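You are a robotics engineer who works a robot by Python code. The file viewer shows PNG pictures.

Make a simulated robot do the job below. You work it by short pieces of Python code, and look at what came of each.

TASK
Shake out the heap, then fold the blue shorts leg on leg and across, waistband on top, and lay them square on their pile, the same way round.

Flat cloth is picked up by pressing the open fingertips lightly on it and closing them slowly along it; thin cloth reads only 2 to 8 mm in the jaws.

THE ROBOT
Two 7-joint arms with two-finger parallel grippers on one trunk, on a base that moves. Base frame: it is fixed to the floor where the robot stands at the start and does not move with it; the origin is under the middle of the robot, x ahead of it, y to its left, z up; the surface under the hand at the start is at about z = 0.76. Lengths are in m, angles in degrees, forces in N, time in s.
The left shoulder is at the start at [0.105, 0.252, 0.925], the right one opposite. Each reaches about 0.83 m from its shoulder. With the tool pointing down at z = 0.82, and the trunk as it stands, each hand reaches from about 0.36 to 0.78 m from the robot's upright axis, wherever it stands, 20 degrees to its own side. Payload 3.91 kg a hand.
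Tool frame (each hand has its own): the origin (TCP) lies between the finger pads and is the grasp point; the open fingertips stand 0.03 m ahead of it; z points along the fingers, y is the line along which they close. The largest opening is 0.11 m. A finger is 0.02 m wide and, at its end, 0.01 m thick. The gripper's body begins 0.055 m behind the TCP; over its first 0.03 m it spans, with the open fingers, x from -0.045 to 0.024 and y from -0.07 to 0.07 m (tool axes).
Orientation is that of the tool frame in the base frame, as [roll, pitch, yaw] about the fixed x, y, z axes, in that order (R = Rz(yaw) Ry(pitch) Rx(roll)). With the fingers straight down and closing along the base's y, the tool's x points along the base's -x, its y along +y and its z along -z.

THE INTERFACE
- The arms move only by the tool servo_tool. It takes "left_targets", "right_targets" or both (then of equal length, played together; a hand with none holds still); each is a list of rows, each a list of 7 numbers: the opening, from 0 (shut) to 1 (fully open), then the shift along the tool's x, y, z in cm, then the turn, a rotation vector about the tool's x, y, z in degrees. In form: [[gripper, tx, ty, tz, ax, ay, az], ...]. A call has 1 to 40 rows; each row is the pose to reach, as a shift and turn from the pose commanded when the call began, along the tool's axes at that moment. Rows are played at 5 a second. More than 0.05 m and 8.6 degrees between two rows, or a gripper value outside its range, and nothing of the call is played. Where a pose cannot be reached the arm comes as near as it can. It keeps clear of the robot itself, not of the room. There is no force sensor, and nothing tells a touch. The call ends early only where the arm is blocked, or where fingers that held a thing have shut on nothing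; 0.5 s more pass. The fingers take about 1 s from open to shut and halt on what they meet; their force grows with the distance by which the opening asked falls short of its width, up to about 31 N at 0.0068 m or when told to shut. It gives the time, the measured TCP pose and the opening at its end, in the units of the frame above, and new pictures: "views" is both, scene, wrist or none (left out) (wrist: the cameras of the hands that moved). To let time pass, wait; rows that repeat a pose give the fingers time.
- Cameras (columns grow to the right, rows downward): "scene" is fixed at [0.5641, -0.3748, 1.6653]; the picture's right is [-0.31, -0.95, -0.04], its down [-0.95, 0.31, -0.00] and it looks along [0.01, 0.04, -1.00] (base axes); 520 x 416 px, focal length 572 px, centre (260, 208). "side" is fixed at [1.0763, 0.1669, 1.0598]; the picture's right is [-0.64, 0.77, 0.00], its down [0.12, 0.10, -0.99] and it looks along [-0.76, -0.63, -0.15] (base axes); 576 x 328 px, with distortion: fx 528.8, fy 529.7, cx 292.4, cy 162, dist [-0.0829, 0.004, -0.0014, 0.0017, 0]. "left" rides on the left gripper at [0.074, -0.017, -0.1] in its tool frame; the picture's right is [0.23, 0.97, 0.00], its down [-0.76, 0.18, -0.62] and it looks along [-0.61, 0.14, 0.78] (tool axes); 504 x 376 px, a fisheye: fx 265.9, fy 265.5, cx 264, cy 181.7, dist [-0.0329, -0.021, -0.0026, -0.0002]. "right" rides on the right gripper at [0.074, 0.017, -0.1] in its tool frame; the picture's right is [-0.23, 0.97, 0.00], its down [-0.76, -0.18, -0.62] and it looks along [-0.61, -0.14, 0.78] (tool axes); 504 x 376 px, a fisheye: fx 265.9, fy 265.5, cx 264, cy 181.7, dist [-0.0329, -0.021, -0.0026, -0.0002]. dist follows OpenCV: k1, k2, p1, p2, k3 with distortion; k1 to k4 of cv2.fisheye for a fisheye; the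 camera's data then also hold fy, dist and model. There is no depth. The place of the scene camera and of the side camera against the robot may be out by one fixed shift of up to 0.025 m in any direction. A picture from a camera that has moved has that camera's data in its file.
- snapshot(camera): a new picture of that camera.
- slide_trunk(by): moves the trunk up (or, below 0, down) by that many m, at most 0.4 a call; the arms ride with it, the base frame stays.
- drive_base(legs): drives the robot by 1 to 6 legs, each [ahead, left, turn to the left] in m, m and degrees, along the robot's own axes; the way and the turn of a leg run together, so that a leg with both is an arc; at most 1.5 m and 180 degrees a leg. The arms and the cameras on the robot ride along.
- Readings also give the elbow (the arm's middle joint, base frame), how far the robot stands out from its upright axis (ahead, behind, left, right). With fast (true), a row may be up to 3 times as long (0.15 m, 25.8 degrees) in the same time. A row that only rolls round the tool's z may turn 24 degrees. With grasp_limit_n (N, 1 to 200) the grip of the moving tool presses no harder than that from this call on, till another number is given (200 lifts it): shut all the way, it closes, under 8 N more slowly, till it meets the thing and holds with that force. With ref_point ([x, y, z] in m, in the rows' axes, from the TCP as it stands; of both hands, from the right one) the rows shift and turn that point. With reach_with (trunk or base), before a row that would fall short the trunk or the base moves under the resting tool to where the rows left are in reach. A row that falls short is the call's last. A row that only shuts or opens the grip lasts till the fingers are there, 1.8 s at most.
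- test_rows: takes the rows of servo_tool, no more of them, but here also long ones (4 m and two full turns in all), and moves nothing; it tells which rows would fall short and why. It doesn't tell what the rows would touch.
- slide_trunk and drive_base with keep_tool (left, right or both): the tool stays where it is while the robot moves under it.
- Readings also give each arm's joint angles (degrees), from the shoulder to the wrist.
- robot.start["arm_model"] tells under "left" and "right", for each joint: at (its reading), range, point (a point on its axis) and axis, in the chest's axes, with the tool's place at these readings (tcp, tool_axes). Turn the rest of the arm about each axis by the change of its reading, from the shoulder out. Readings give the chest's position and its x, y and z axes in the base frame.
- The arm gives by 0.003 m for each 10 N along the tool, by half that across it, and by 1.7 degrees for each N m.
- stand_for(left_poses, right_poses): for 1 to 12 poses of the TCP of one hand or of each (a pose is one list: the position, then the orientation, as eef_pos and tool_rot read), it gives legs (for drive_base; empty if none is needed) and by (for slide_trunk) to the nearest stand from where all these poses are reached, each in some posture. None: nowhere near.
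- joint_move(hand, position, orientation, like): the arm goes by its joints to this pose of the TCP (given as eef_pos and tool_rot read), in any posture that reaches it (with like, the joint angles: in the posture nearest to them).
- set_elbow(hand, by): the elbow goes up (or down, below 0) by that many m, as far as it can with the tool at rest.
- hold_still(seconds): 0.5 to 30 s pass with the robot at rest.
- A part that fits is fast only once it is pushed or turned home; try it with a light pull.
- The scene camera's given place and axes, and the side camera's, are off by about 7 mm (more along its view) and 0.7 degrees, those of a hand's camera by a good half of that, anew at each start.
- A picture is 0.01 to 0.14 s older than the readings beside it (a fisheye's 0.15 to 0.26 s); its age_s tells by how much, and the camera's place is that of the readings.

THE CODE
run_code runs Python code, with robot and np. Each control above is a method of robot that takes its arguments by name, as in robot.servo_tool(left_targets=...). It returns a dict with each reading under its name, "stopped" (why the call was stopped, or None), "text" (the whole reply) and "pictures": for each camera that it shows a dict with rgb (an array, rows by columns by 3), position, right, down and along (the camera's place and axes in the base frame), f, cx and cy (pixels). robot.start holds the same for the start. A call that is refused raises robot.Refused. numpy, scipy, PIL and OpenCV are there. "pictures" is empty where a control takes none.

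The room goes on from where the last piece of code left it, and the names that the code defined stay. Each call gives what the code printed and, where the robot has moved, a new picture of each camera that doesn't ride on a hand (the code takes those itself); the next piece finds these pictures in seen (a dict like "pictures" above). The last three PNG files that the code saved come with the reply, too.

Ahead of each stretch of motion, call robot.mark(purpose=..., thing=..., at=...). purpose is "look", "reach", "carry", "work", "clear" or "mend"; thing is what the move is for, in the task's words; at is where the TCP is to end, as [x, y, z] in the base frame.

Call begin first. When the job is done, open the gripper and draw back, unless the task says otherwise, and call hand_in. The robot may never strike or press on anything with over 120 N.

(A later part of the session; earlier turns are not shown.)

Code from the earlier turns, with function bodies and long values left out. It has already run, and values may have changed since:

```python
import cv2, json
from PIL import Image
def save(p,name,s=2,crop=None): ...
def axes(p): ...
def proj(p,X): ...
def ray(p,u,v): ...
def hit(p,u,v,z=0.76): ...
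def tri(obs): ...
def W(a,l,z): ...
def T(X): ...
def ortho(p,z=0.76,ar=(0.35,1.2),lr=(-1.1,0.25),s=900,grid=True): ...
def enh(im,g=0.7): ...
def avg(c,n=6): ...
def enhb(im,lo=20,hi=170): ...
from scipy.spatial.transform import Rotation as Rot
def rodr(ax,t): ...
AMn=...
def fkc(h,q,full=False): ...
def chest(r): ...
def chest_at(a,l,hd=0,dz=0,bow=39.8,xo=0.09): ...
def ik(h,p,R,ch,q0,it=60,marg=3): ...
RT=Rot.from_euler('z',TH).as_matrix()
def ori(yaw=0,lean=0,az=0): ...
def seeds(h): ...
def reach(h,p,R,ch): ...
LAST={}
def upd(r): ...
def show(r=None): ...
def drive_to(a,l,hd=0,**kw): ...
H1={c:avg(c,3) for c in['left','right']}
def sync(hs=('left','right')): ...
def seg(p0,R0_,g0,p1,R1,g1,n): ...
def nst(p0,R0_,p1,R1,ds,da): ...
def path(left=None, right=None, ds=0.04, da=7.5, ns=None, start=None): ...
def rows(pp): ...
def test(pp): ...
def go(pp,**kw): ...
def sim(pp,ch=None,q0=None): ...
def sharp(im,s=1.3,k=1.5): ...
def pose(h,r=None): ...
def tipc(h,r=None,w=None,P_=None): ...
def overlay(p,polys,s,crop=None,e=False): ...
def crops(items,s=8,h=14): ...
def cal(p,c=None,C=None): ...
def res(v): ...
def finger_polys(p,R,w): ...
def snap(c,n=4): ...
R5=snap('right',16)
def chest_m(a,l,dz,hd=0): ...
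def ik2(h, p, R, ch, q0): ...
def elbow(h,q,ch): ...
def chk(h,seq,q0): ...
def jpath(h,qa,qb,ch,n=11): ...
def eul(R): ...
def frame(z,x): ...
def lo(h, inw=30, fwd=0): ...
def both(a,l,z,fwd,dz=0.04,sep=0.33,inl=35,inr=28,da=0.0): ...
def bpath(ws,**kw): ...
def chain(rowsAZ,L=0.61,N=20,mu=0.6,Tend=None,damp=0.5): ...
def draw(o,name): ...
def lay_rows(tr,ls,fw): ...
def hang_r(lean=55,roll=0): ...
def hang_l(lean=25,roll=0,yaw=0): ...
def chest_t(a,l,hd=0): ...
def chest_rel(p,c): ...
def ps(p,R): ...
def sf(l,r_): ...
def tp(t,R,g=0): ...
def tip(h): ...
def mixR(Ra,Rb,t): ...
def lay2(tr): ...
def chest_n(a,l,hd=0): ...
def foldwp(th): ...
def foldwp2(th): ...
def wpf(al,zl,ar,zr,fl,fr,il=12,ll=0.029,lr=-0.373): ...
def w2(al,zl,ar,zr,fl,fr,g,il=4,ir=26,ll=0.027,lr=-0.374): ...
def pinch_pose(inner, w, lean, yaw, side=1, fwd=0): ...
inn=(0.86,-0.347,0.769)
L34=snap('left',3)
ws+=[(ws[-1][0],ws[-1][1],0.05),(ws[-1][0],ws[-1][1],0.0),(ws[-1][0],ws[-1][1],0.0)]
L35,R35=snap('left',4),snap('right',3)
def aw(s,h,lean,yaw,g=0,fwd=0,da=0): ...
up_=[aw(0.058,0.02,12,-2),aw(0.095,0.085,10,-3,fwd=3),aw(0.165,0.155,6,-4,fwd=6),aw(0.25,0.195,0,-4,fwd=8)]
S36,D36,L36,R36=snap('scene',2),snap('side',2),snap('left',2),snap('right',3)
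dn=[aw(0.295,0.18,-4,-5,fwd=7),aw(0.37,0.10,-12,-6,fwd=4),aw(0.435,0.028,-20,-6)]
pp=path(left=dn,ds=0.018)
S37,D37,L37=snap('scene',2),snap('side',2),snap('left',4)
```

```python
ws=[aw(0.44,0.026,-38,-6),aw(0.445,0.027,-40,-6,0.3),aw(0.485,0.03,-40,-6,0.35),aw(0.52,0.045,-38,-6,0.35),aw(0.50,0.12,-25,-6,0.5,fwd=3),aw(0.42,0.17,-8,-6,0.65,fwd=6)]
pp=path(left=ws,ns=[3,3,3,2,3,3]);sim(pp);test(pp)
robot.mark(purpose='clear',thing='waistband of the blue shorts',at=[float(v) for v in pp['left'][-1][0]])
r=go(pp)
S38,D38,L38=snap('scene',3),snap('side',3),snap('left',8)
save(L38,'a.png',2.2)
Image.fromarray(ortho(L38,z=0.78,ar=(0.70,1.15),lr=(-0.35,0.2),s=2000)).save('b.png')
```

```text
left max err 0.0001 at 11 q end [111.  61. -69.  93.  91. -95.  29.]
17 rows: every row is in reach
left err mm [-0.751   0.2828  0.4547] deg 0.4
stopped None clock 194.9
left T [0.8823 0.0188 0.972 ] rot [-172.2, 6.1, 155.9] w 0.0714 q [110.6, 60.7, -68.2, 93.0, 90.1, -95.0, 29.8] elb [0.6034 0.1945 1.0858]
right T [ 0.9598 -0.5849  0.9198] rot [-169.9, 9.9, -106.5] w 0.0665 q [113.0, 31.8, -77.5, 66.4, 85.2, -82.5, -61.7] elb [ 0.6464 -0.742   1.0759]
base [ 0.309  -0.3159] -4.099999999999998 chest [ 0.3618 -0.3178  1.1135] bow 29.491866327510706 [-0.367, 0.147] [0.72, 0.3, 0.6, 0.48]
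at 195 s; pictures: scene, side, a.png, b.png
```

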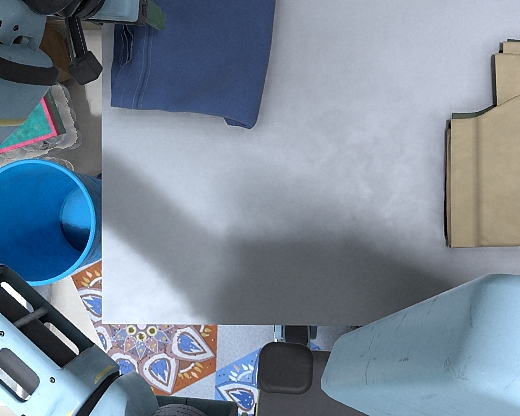

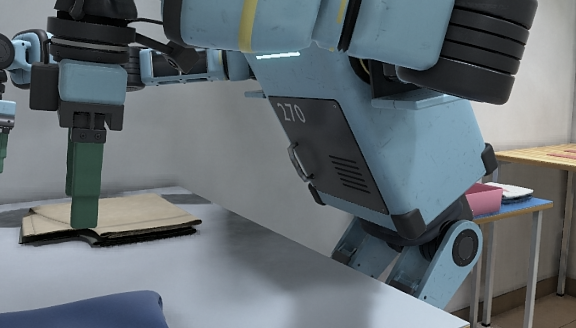

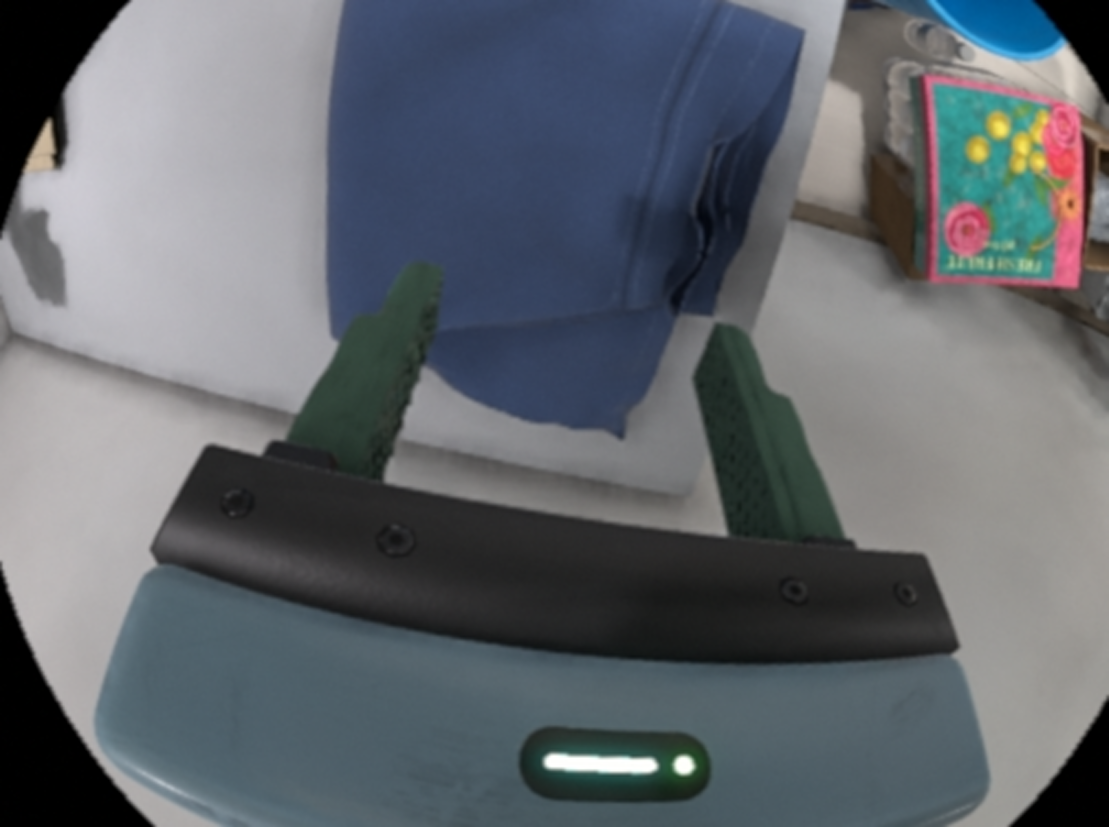

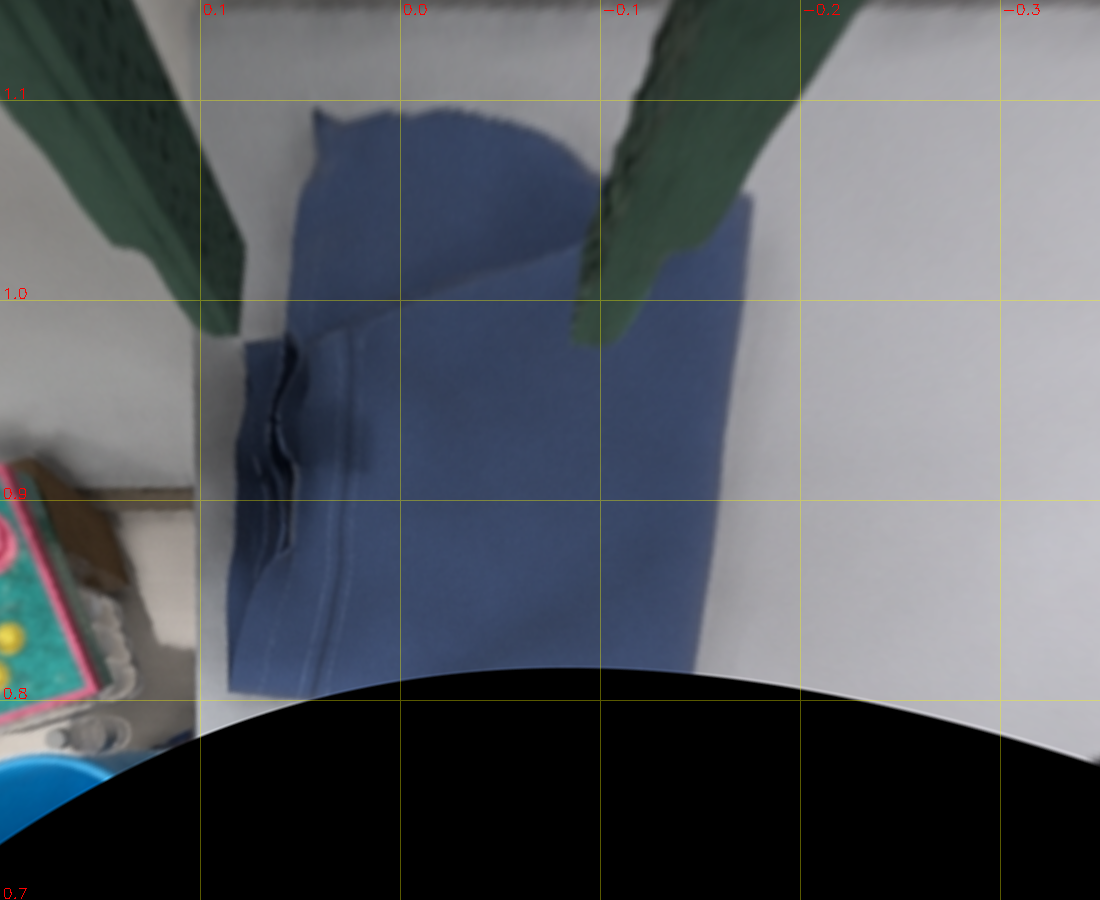

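```python
Image.fromarray(np.hstack([ortho(R5,z=0.785,ar=(0.52,0.95),lr=(-0.78,-0.38),s=1600),ortho(cal(H1['right']),z=0.785,ar=(0.52,0.95),lr=(-0.78,-0.38),s=1600)])).save('a.png')
Image.fromarray(np.hstack([ortho(S38,z=0.785,ar=(0.52,0.98),lr=(-0.56,0.13),s=1600),ortho(R36,z=0.785,ar=(0.52,0.98),lr=(-0.7,-0.45),s=1600)])).save('b.png')
def ro(yaw,lean,fwd): return RT@Rot.from_euler('z',yaw,degrees=True).as_matrix()@rodr([0,-1,0],np.radians(fwd))@RT.T@ori(0,lean,90)
c0=chest(LAST)
for b in[(0.22,-0.34,-42),(0.21,-0.33,-50),(0.24,-0.33,-35)]:
    c=chest_n(*b);print(b)
    f=lambda n,t,R,cc:(n,tp(t,R)[0],R,cc)
    chk('left',[f('pick',(1.01,-0.135,0.775),ro(-8,28,5),c0),f('mid',(0.87,-0.38,1.0),ro(-3,0,8),c0),f('mid2',(0.87,-0.38,1.0),ro(-3,0,8),c),f('end',(0.825,-0.645,0.80),ro(1,15,8),c)],LAST['left_joint angles'])
    chk('right',[f('pick',(0.818,-0.11,0.775),ro(-8,28,25),c0),f('mid',(0.675,-0.37,1.0),ro(-3,0,25),c0),f('mid2',(0.675,-0.37,1.0),ro(-3,0,25),c),f('end',(0.63,-0.648,0.80),ro(1,15,25),c)],[110,20,-75,60,85,-80,30])
```

```text
(0.22, -0.34, -42)
  pick     err 0.000 [110.   8. -99.  41.  65. -87.  35.] [ 0.726  -0.0742  1.0429]
  mid      err 0.000 [137.   4. -95.  72. 100. -89.  69.] [ 0.7161 -0.0959  1.2004]
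  mid2     err 0.000 [141.  66. -98. 102.  93. -98.  74.] [ 0.7515 -0.0884  1.1588]
  end      err 0.000 [ 116.    6. -104.   41.   88.  -91.   79.] [ 0.6945 -0.4177  1.0724]
  pick     err 0.000 [ 93. -10. -88.  77.  38. -63.  90.] [ 0.6549 -0.5018  0.9606]
  mid      err 0.000 [144.  17. -89. 132.  89. -90. 113.] [ 0.6527 -0.6631  1.2373]
  mid2     err 0.017 [144. -22. -90.  84.  89. -72.  71.] [ 0.4087 -0.6438  1.2226]
  end      err 0.000 [104.  22. -89.  97.  75. -58.  30.] [ 0.2705 -0.8528  1.0168]
(0.21, -0.33, -50)
  pick     err 0.000 [110.   8. -99.  41.  65. -87.  35.] [ 0.726  -0.0742  1.0429]
  mid      err 0.000 [137.   4. -95.  72. 100. -89.  69.] [ 0.7161 -0.0959  1.2004]
  mid2     err 0.000 [ 140.   77.  -93.  105.   91. -103.   74.] [ 0.7551 -0.093   1.1358]
  end      err 0.000 [ 118.   21. -106.   53.   89.  -90.   85.] [ 0.725  -0.4108  1.082 ]
  pick     err 0.000 [ 93. -10. -88.  77.  38. -63.  90.] [ 0.6549 -0.5018  0.9606]
  mid      err 0.000 [144.  17. -89. 132.  89. -90. 113.] [ 0.6527 -0.6631  1.2373]
  mid2     err 0.051 [144. -22. -90.  86.  90. -64.  65.] [ 0.3539 -0.6562  1.225 ]
  end      err 0.000 [105.   9. -89.  84.  80. -58.  19.] [ 0.2514 -0.8097  1.0168]
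(0.24, -0.33, -35)
  pick     err 0.000 [110.   8. -99.  41.  65. -87.  35.] [ 0.726  -0.0742  1.0429]
  mid      err 0.000 [137.   4. -95.  72. 100. -89.  69.] [ 0.7161 -0.0959  1.2004]
  mid2     err 0.000 [141.  53. -99.  98.  96. -94.  76.] [ 0.7583 -0.0832  1.1784]
  end      err 0.005 [112. -16. -97.  11.  79. -91.  65.] [ 0.6254 -0.4411  1.0548]
  pick     err 0.000 [ 93. -10. -88.  77.  38. -63.  90.] [ 0.6549 -0.5018  0.9606]
  mid      err 0.000 [144.  17. -89. 132.  89. -90. 113.] [ 0.6527 -0.6631  1.2373]
  mid2     err 0.000 [139. -16. -87.  92.  84. -81.  78.] [ 0.4629 -0.6497  1.2076]
  end      err 0.000 [102.  36. -87. 109.  71. -59.  35.] [ 0.2828 -0.8737  1.0151]
at 195 s; pictures: a.png, b.png
```

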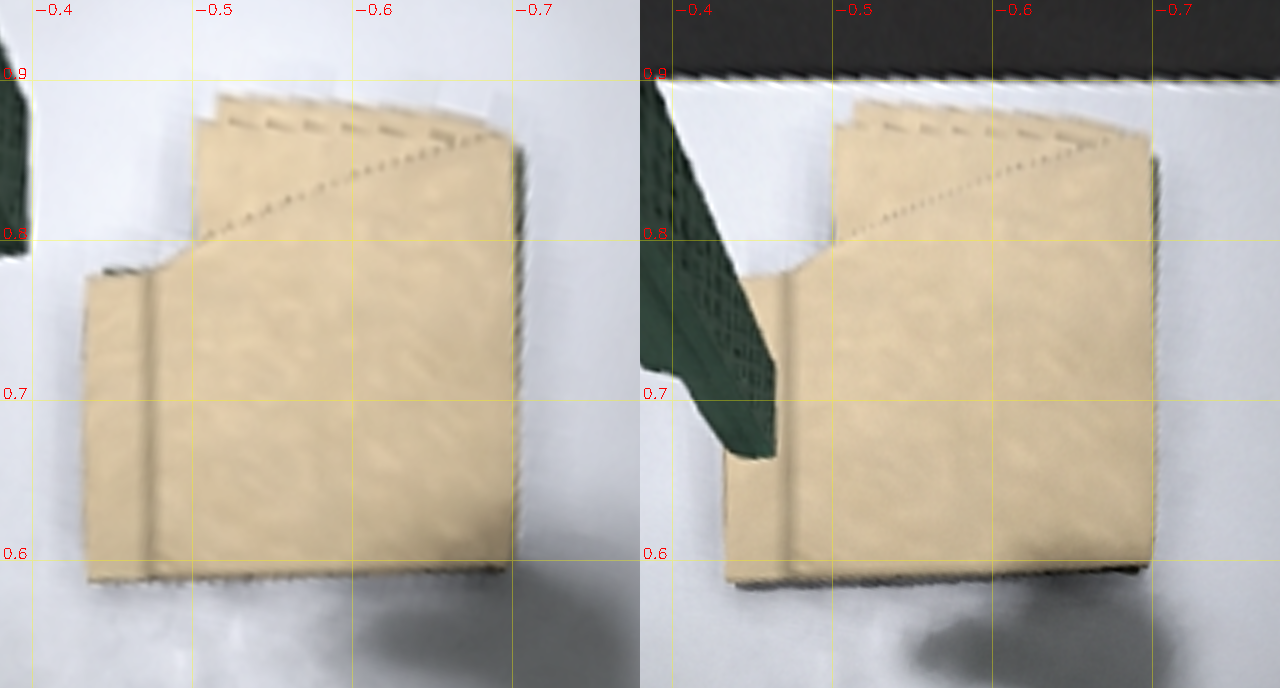

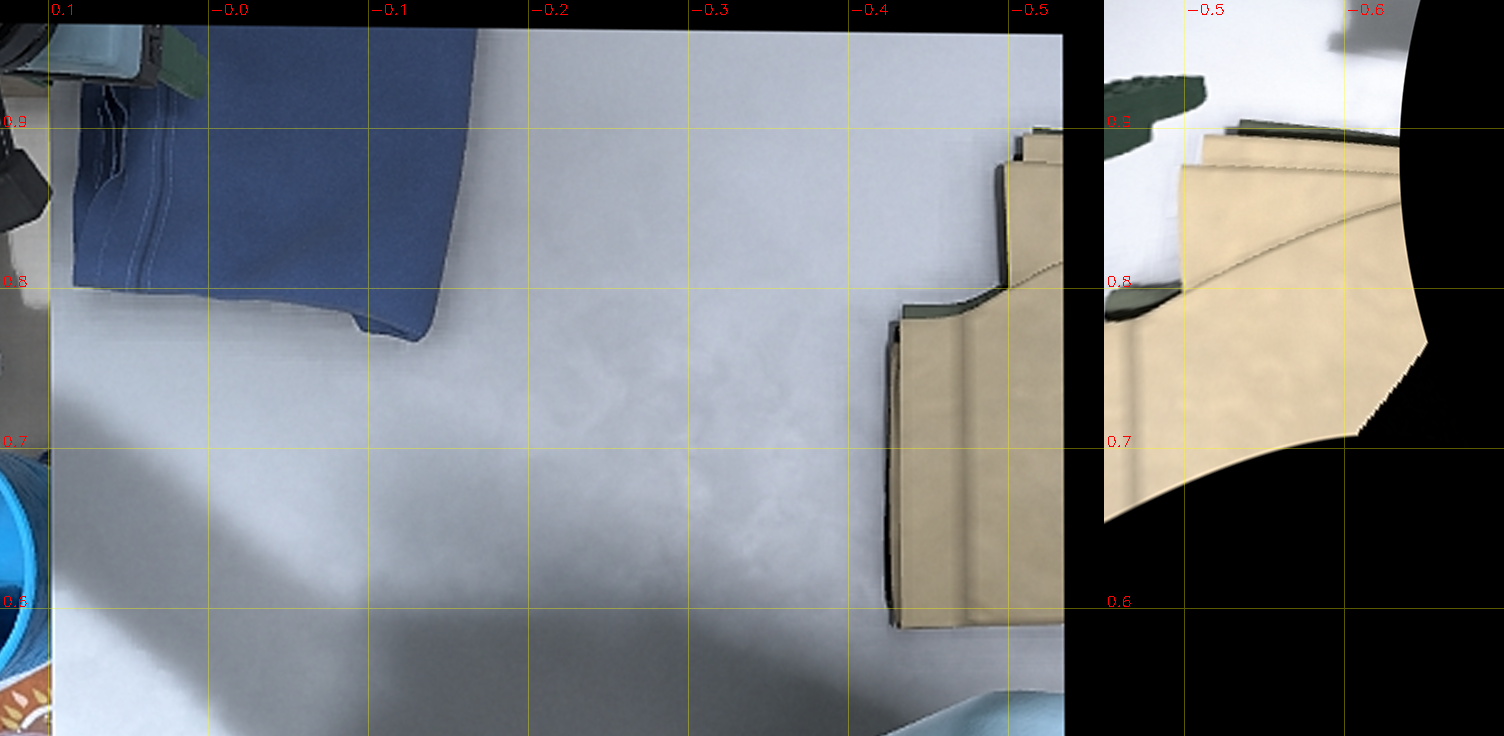

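```python
def arm_geo(h,t,R,c):
    sh=c[0]+c[1]@np.array([0.02,0.252*(1 if h=='left' else -1),0]);w=W(*t)-0.22*R[:,2]
    d=np.linalg.norm(w-sh);l1,l2=0.334,0.309
    if d>=l1+l2: return d,None
    x=(d*d+l1*l1-l2*l2)/(2*d);r_=np.sqrt(max(l1*l1-x*x,0));u=T(w-sh)/d
    return d,T(sh)[1]+x*u[1]-r_*np.sqrt(1-u[1]**2)
out=[]
for tk,cf in(('mid',chest_n),('top',chest_t)):
  for a_ in np.arange(0.12,0.31,0.02):
    for l_ in np.arange(-0.36,-0.14,0.02):
      for hd in range(-55,-14,5):
        c=cf(a_,l_,hd)
        d,el=arm_geo('right',(0.63,-0.648,0.80),ro(1,10,15),c)
        if el is None or el<-0.775 or d>0.625: continue
        lam=max([x for x in range(-40,31,5) if arm_geo('left',(0.825,-0.645,0.80),ro(1,x,8),c)[0]<0.625],default=None)
        if lam is None: continue
        d2,el2=arm_geo('right',(0.63,-0.47,0.975),ro(1,10,15),c)
        yb=(c[1].T@(W(0.63,-0.47,0.975)-0.22*ro(1,10,15)[:,2]-c[0]))[1]
        out.append((tk,round(a_,2),round(l_,2),hd,lam,round(el,3),round(el2,3),round(yb,3)))
out.sort(key=lambda o:(-o[4]+100*o[7]))
for o in out[:30]: print(o)
```

```text
('mid', np.float64(0.28), np.float64(-0.28), -55, 25, np.float64(-0.77), np.float64(-0.717), np.float64(0.11))
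('mid', np.float64(0.3), np.float64(-0.26), -55, 20, np.float64(-0.762), np.float64(-0.716), np.float64(0.082))
('mid', np.float64(0.28), np.float64(-0.26), -55, 20, np.float64(-0.753), np.float64(-0.706), np.float64(0.098))
('mid', np.float64(0.24), np.float64(-0.3), -55, 25, np.float64(-0.764), np.float64(-0.704), np.float64(0.154))
('mid', np.float64(0.2), np.float64(-0.34), -55, 30, np.float64(-0.766), np.float64(-0.694), np.float64(0.21))
('mid', np.float64(0.28), np.float64(-0.26), -50, 15, np.float64(-0.773), np.float64(-0.723), np.float64(0.066))
('mid', np.float64(0.3), np.float64(-0.24), -55, 15, np.float64(-0.744), np.float64(-0.705), np.float64(0.071))
('mid', np.float64(0.26), np.float64(-0.28), -55, 20, np.float64(-0.759), np.float64(-0.706), np.float64(0.126))
('mid', np.float64(0.22), np.float64(-0.32), -55, 25, np.float64(-0.766), np.float64(-0.7), np.float64(0.182))
('mid', np.float64(0.28), np.float64(-0.24), -55, 15, np.float64(-0.735), np.float64(-0.695), np.float64(0.087))
('mid', np.float64(0.3), np.float64(-0.24), -50, 10, np.float64(-0.764), np.float64(-0.721), np.float64(0.037))
('mid', np.float64(0.18), np.float64(-0.36), -55, 30, np.float64(-0.763), np.float64(-0.684), np.float64(0.238))
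('top', np.float64(0.3), np.float64(-0.36), -55, 20, np.float64(-0.755), np.float64(-0.726), np.float64(0.139))
('mid', np.float64(0.24), np.float64(-0.28), -55, 20, np.float64(-0.747), np.float64(-0.694), np.float64(0.143))
('mid', np.float64(0.2), np.float64(-0.32), -55, 25, np.float64(-0.75), np.float64(-0.685), np.float64(0.198))
('mid', np.float64(0.28), np.float64(-0.24), -50, 10, np.float64(-0.756), np.float64(-0.712), np.float64(0.053))
('mid', np.float64(0.3), np.float64(-0.22), -55, 10, np.float64(-0.725), np.float64(-0.692), np.float64(0.059))
('mid', np.float64(0.24), np.float64(-0.28), -50, 15, np.float64(-0.77), np.float64(-0.712), np.float64(0.109))
('mid', np.float64(0.26), np.float64(-0.26), -55, 15, np.float64(-0.742), np.float64(-0.695), np.float64(0.115))
('mid', np.float64(0.22), np.float64(-0.3), -55, 20, np.float64(-0.75), np.float64(-0.691), np.float64(0.17))
('mid', np.float64(0.3), np.float64(-0.22), -50, 5, np.float64(-0.746), np.float64(-0.709), np.float64(0.024))
('mid', np.float64(0.28), np.float64(-0.22), -55, 10, np.float64(-0.716), np.float64(-0.682), np.float64(0.075))
('mid', np.float64(0.18), np.float64(-0.34), -55, 25, np.float64(-0.748), np.float64(-0.677), np.float64(0.226))
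('top', np.float64(0.3), np.float64(-0.34), -55, 15, np.float64(-0.738), np.float64(-0.716), np.float64(0.128))
('mid', np.float64(0.26), np.float64(-0.26), -50, 10, np.float64(-0.764), np.float64(-0.713), np.float64(0.081))
('mid', np.float64(0.24), np.float64(-0.26), -55, 15, np.float64(-0.729), np.float64(-0.683), np.float64(0.131))
('mid', np.float64(0.2), np.float64(-0.3), -55, 20, np.float64(-0.733), np.float64(-0.676), np.float64(0.187))
('mid', np.float64(0.22), np.float64(-0.3), -50, 15, np.float64(-0.774), np.float64(-0.71), np.float64(0.137))
('mid', np.float64(0.28), np.float64(-0.22), -50, 5, np.float64(-0.737), np.float64(-0.7), np.float64(0.04))
('mid', np.float64(0.3), np.float64(-0.22), -45, 0, np.float64(-0.763), np.float64(-0.725), np.float64(-0.01))
at 195 s; pictures: none, as the robot has not moved
```

```python
show()
ps=snap('scene');pd=snap('side');pl=snap('left');pr=snap('right')
save(ps,'a.png',2);save(pd,'b.png',2)
Image.fromarray(np.hstack([cv2.resize(pl['rgb'],None,fx=1.6,fy=1.6),cv2.resize(pr['rgb'],None,fx=1.6,fy=1.6)])).save('c.png')
```

```text
stopped None clock 194.9
left T [0.8823 0.0188 0.972 ] rot [-172.2, 6.1, 155.9] w 0.0714 q [110.6, 60.7, -68.2, 93.0, 90.1, -95.0, 29.8] elb [0.6034 0.1945 1.0858]
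right T [ 0.9598 -0.5849  0.9198] rot [-169.9, 9.9, -106.5] w 0.0665 q [113.0, 31.8, -77.5, 66.4, 85.2, -82.5, -61.7] elb [ 0.6464 -0.742   1.0759]
base [ 0.309  -0.3159] -4.099999999999998 chest [ 0.3618 -0.3178  1.1135] bow 29.491866327510706 [-0.367, 0.147] [0.72, 0.3, 0.6, 0.48]
at 195 s; pictures: a.png, b.png, c.png
```

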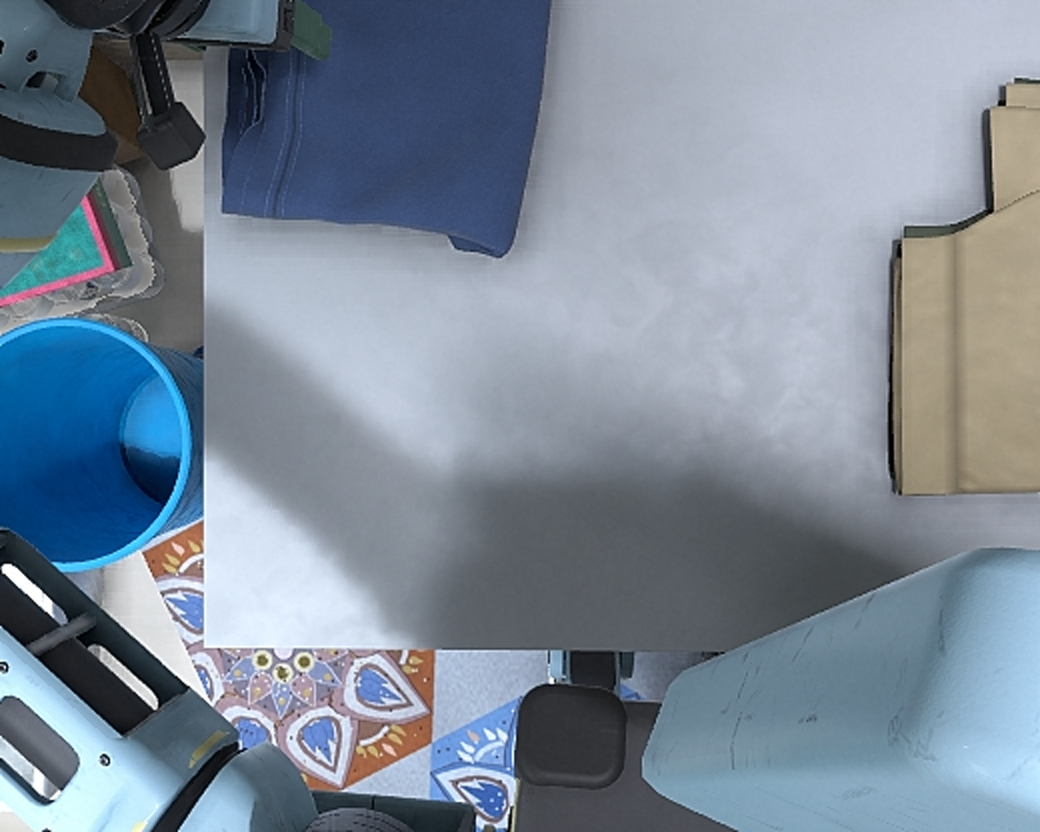

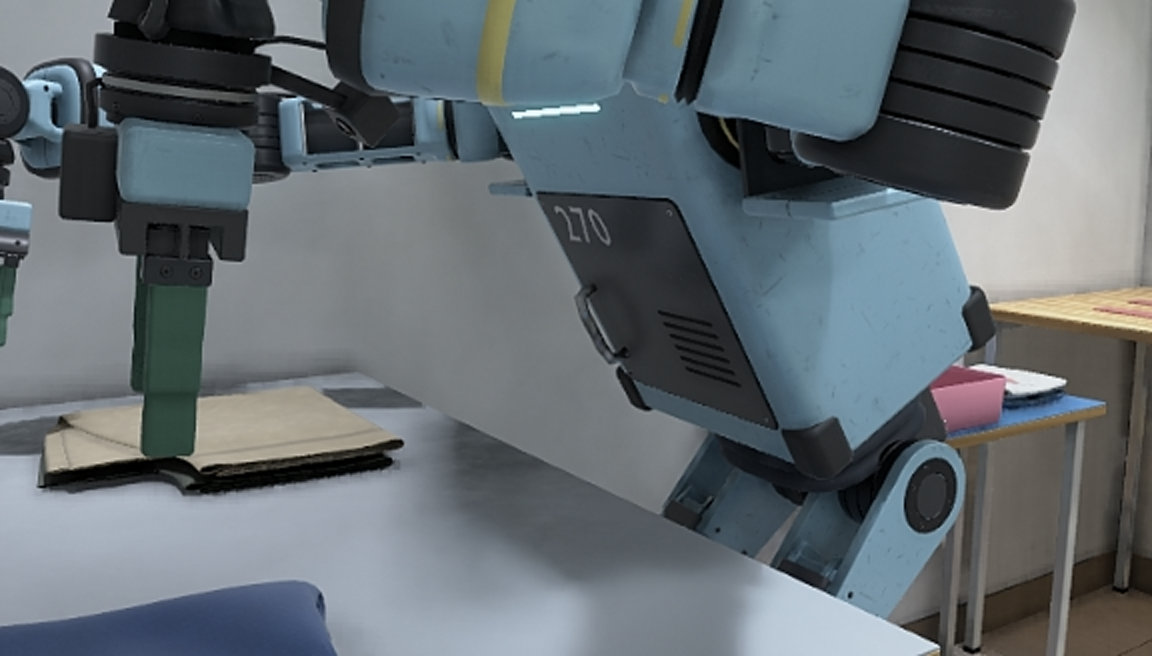

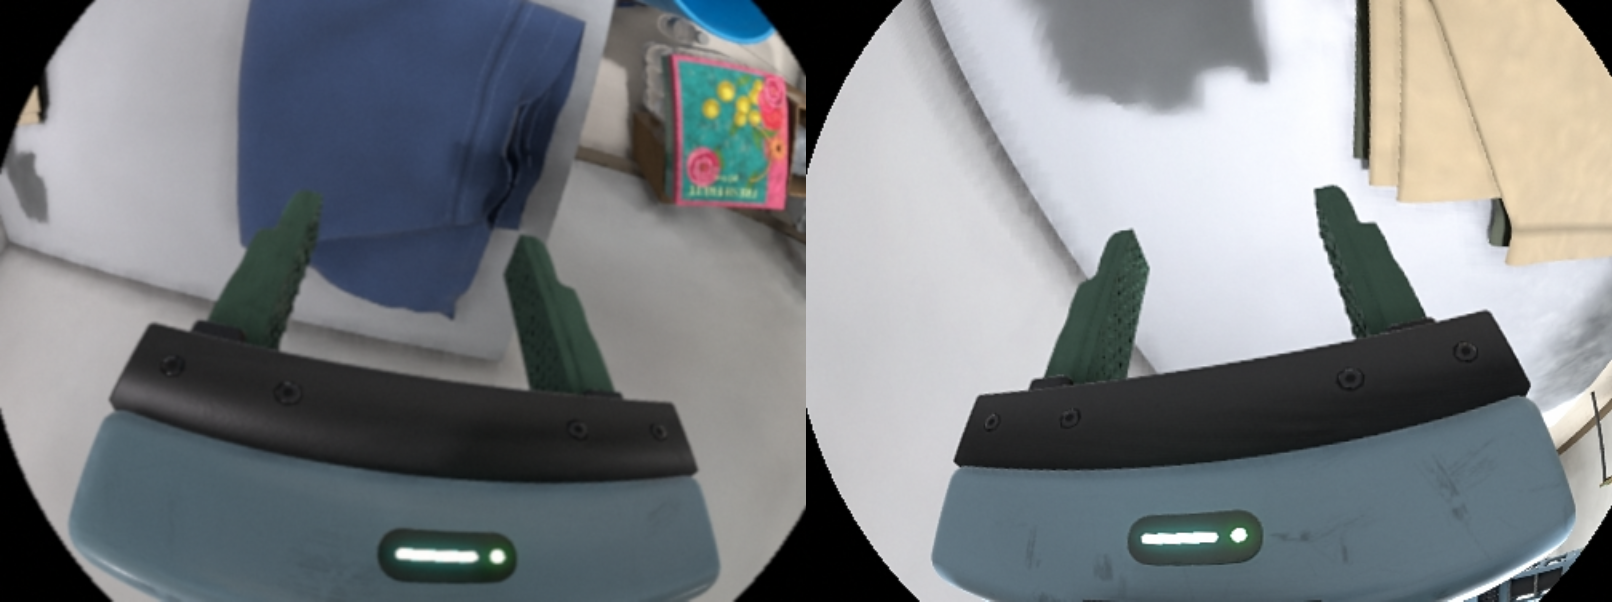

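```python
save(enhb(ps['rgb'],0,200),'a.png',5,crop=(200,300,420,416))
for z in (0.15,0.25,0.35,0.45):
    print(z,[np.round(T(hit(ps,u/2,v/2,z))[:2],3) for u,v in((520,690),(625,690),(520,785),(625,785),(512,830),(552,655),(632,655))])
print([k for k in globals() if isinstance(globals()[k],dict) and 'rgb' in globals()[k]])
print(robot.start['text'][:3000])
```

```text
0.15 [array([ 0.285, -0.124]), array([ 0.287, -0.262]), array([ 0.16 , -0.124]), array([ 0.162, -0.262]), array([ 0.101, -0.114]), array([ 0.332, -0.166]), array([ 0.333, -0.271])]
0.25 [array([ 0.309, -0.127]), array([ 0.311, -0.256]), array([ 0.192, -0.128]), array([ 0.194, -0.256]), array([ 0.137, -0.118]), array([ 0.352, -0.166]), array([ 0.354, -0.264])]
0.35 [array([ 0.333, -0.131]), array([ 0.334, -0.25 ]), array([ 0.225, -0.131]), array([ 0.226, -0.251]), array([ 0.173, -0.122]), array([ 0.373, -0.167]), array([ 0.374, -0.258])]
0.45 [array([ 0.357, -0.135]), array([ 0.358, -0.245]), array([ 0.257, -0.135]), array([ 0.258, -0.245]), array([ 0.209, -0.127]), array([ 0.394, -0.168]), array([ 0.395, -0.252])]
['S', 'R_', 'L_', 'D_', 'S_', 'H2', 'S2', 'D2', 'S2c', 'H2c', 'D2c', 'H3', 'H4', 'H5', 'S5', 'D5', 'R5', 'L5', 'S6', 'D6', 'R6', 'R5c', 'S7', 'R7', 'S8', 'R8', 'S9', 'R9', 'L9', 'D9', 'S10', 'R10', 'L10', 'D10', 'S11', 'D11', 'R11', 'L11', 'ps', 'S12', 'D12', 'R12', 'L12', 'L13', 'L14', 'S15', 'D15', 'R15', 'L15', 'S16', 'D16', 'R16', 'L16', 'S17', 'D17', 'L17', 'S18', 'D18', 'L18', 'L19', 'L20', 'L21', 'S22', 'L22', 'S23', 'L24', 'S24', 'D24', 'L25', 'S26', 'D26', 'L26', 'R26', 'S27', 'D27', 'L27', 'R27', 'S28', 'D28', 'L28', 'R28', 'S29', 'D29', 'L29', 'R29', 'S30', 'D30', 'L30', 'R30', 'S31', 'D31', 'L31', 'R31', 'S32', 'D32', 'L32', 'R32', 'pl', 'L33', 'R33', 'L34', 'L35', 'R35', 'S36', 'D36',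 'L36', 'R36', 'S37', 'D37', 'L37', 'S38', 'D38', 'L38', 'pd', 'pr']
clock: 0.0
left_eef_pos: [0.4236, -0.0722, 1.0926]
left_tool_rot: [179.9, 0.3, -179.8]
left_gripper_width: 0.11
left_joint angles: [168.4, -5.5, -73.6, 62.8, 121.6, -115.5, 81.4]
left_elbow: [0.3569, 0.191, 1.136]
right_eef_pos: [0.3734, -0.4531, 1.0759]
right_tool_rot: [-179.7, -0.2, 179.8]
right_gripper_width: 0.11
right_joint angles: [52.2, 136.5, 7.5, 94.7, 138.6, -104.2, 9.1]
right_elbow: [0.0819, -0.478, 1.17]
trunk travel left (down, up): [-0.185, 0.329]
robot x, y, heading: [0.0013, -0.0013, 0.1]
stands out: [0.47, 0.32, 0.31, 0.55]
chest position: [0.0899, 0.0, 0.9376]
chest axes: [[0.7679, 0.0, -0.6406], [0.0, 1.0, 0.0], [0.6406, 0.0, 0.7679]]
at 195 s; pictures: a.png
```

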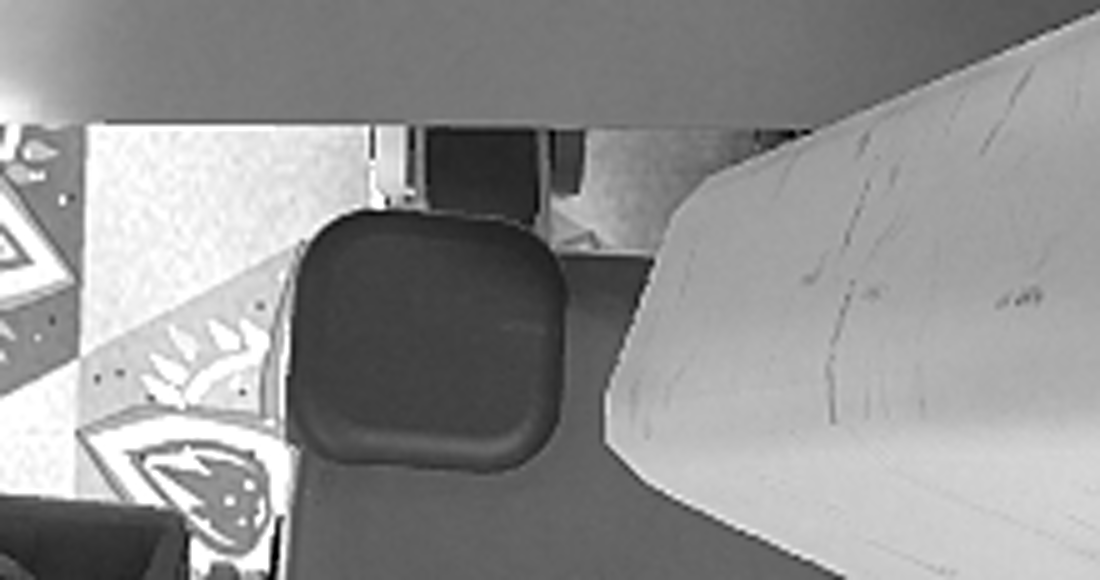

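```python
names=['S','S_','S2','S5','S8','S10','S12','S15','S17','S22','S24','S27','S29','S31','S36','S38']
ims=[]
for n in names:
    im=np.ascontiguousarray(globals()[n]['rgb'][240:416]).copy();cv2.putText(im,n,(5,15),0,0.6,(255,0,0),2);ims.append(im)
Image.fromarray(np.vstack([np.hstack(ims[i:i+3]) for i in range(0,15,3)])).save('a.png')
names=['D_','D2','D5','D10','D12','D15','D17','D24','D27','D29','D31','D36']
ims=[]
for n in names:
    im=np.ascontiguousarray(globals()[n]['rgb']).copy();cv2.putText(im,n,(5,15),0,0.6,(255,0,0),2);ims.append(im)
Image.fromarray(np.vstack([np.hstack(ims[i:i+3]) for i in range(0,12,3)])).save('b.png')
```

```text
at 195 s; pictures: a.png, b.png
```

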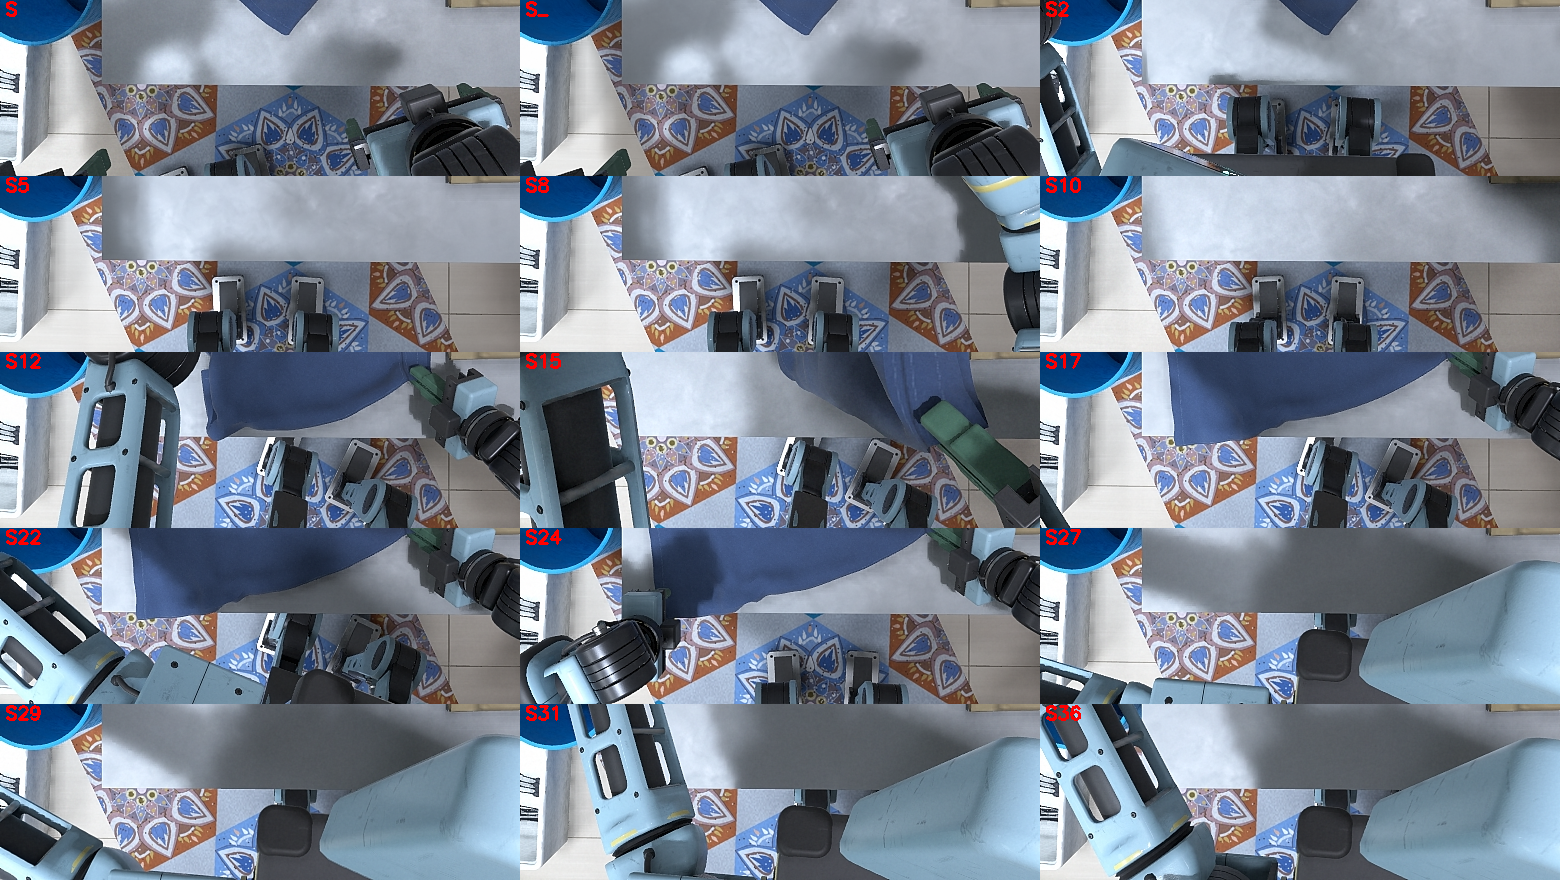

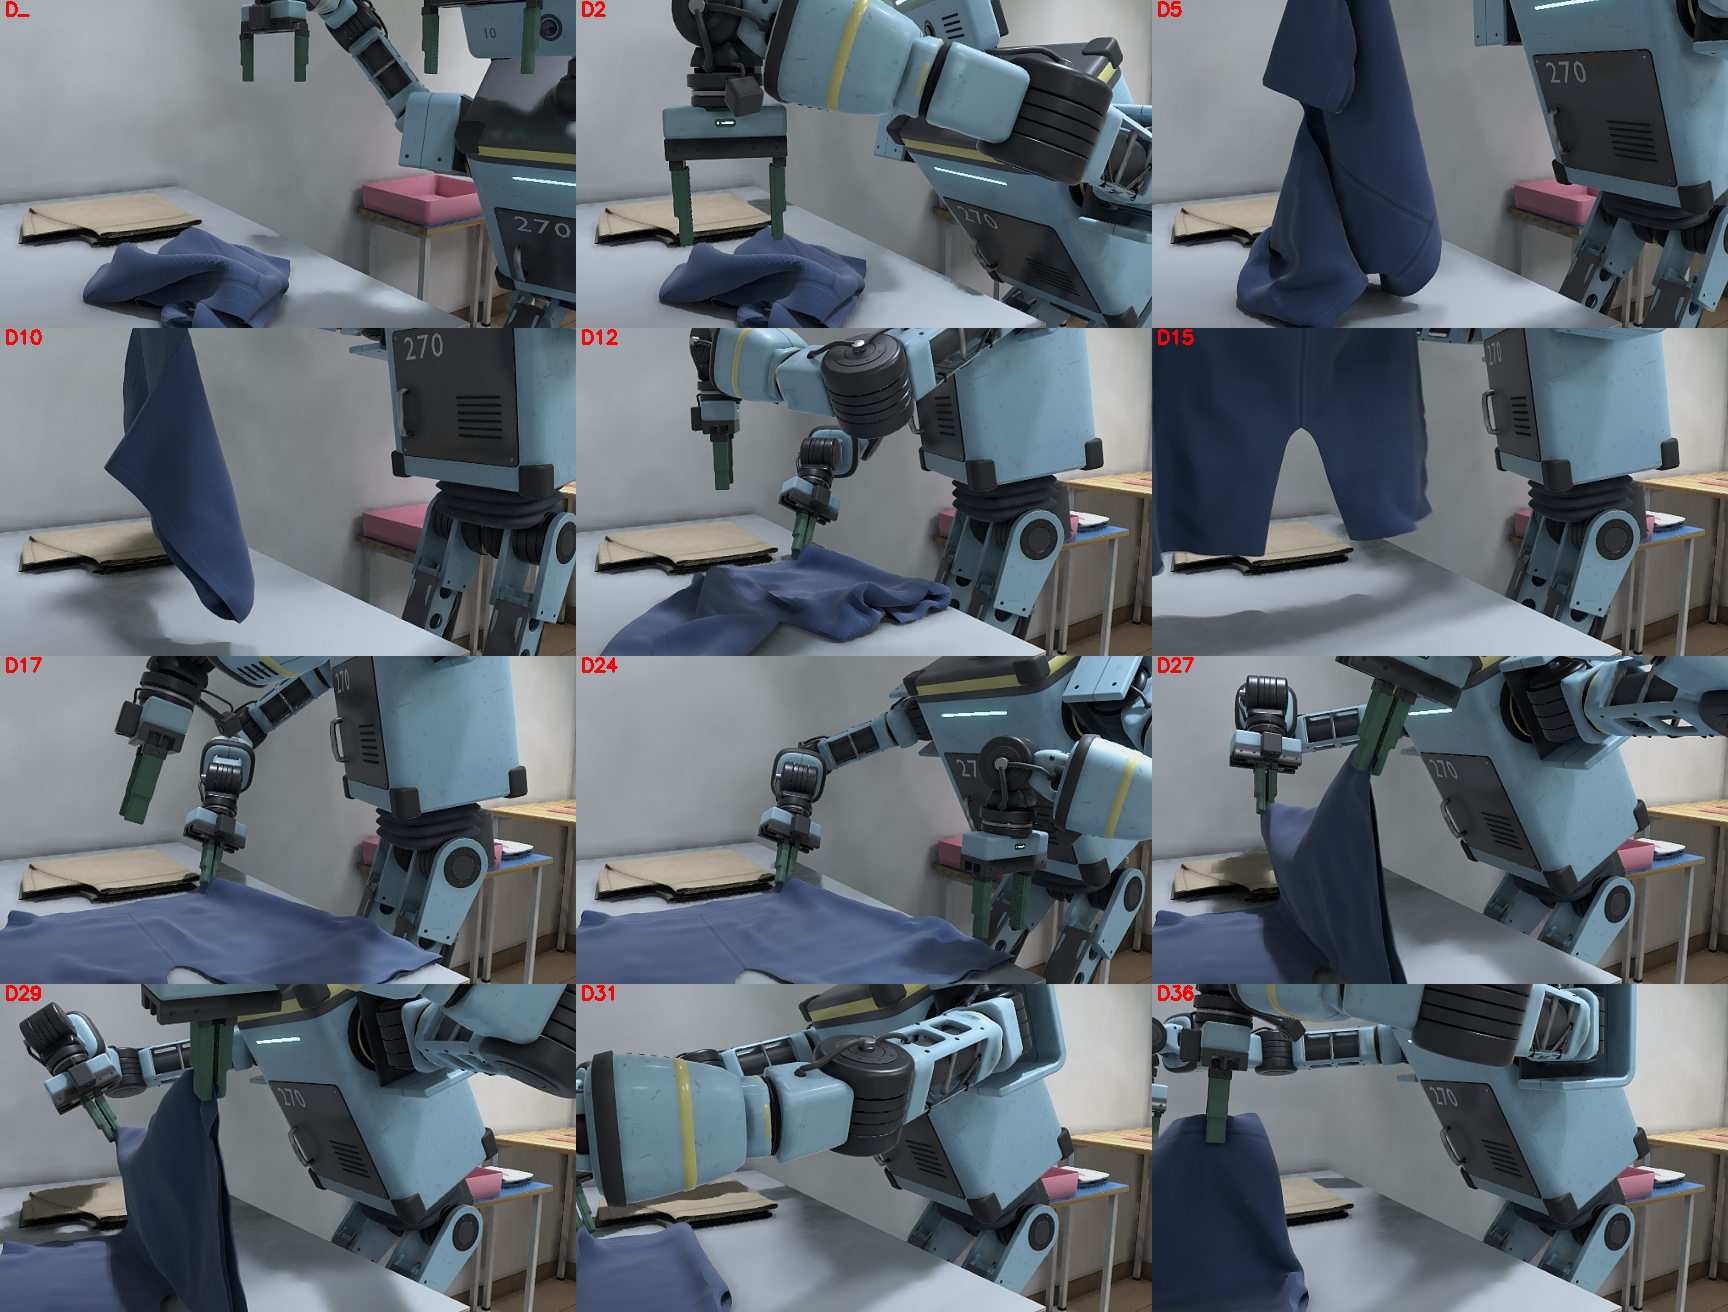

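```python
print({h:AMn[h]['rg'].tolist() for h in AMn})
Image.fromarray(np.hstack([ortho(ps,0.78,(0.7,1.15),(-0.25,0.15),1600),ortho(pl,0.78,(0.7,1.15),(-0.25,0.15),1600)])).save('a.png')
c0=chest(LAST);cF=chest_n(0.28,-0.26,-55)
def body2(p,R,ca,cb):
    M=cb[1]@ca[1].T
    return T(cb[0]+M@(W(*p)-ca[0])),M@R
seqs={}
for h,a0,l0,a1,fw0,fw1 in(('right',0.818,-0.095,0.635,25,25),('left',1.01,-0.122,0.83,5,5)):
    s=[]
    p,R,g=pinch_pose((a0,l0,0.785),0.072,13,-8,1,fw0);s.append(('open',p,R,c0))
    p,R,g=pinch_pose((a0,l0,0.78),0.015,29,-8,1,fw0);s.append(('shut',p,R,c0))
    p,R,g=tp((a0-0.05,l0-0.02,0.93),ro(0,15,fw0));s.append(('lift',p,R,c0))
    p,R,g=tp((a1,-0.43,1.01),ro(0,5,fw1));pm,Rm=body2(p,R,cF,c0);s.append(('mid',pm,Rm,c0));print(h,'mid at present stand',pm)
    s.append(('start',p,R,cF))
    p,R,g=tp((a1,-0.55,0.90),ro(0,12,fw1));s.append(('half',p,R,cF))
    p,R,g=tp((a1,-0.645,0.80),ro(0,18,fw1));s.append(('end',p,R,cF))
    p,R,g=tp((a1,-0.70,0.82),ro(0,10,fw1));s.append(('wipe',p,R,cF))
    print(h);chk(h,s,[93,-10,-88,77,38,-63,90] if h=='right' else LAST['left_joint angles'])
```

```text
{'left': [[-66.0, 170.0], [-23.0, 147.0], [-147.0, 147.0], [2.0, 144.0], [-164.0, 164.0], [-115.0, 115.0], [-172.0, 172.0]], 'right': [[-66.0, 170.0], [-23.0, 147.0], [-147.0, 147.0], [2.0, 144.0], [-164.0, 164.0], [-115.0, 115.0], [-172.0, 172.0]]}
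right mid at present stand [ 0.6577 -0.1575  1.0398]
right
  open     err 0.000 [ 98. -17. -90.  71.  43. -77.  92.] [ 0.6578 -0.4684  0.9894]
  shut     err 0.000 [ 94. -11. -89.  75.  39. -61.  90.] [ 0.6557 -0.4968  0.9648]
  lift     err 0.000 [123. -15. -90.  86.  67. -77.  96.] [ 0.6821 -0.4805  1.123 ]
  mid      err 0.000 [134.  -6. -82. 104.  87. -75.  57.] [ 0.6815 -0.5315  1.1893]
  start    err 0.000 [134.  -6. -82. 104.  87. -74.  57.] [ 0.3471 -0.6873  1.1887]
  half     err 0.000 [115.  11. -86. 102.  81. -66.  35.] [ 0.2792 -0.7533  1.0775]
  end      err 0.000 [100.  16. -83.  85.  85. -63.   6.] [ 0.2409 -0.7546  0.9971]
  wipe     err 0.000 [104.  18. -82.  84.  81. -65.   6.] [ 0.2358 -0.763   1.0164]
left mid at present stand [0.7872 0.0015 1.0428]
left
  open     err 0.000 [110.  14. -94.  48.  74. -82.  33.] [ 0.7258 -0.0386  1.0485]
  shut     err 0.000 [ 110.    9. -101.   43.   66.  -87.   36.] [ 0.7266 -0.0703  1.0456]
  lift     err 0.000 [ 133.   23. -107.   69.   92.  -92.   49.] [0.716  0.0102 1.1681]
  mid      err 0.000 [ 148.   62. -102.  111.  103. -103.  102.] [0.5801 0.2004 1.1837]
  start    err 0.000 [ 148.   62. -102.  111.  103. -103.  102.] [ 0.851  -0.1468  1.1813]
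  half     err 0.000 [ 134.   38. -110.   86.   99.  -93.  101.] [ 0.8352 -0.2914  1.1599]
  end      err 0.000 [ 117.   13. -108.   44.   96.  -93.   86.] [ 0.7553 -0.4179  1.0794]
  wipe     err 0.000 [ 116.    5. -101.   29.   91.  -90.   79.] [ 0.7208 -0.4458  1.0764]
at 195 s; pictures: a.png
```

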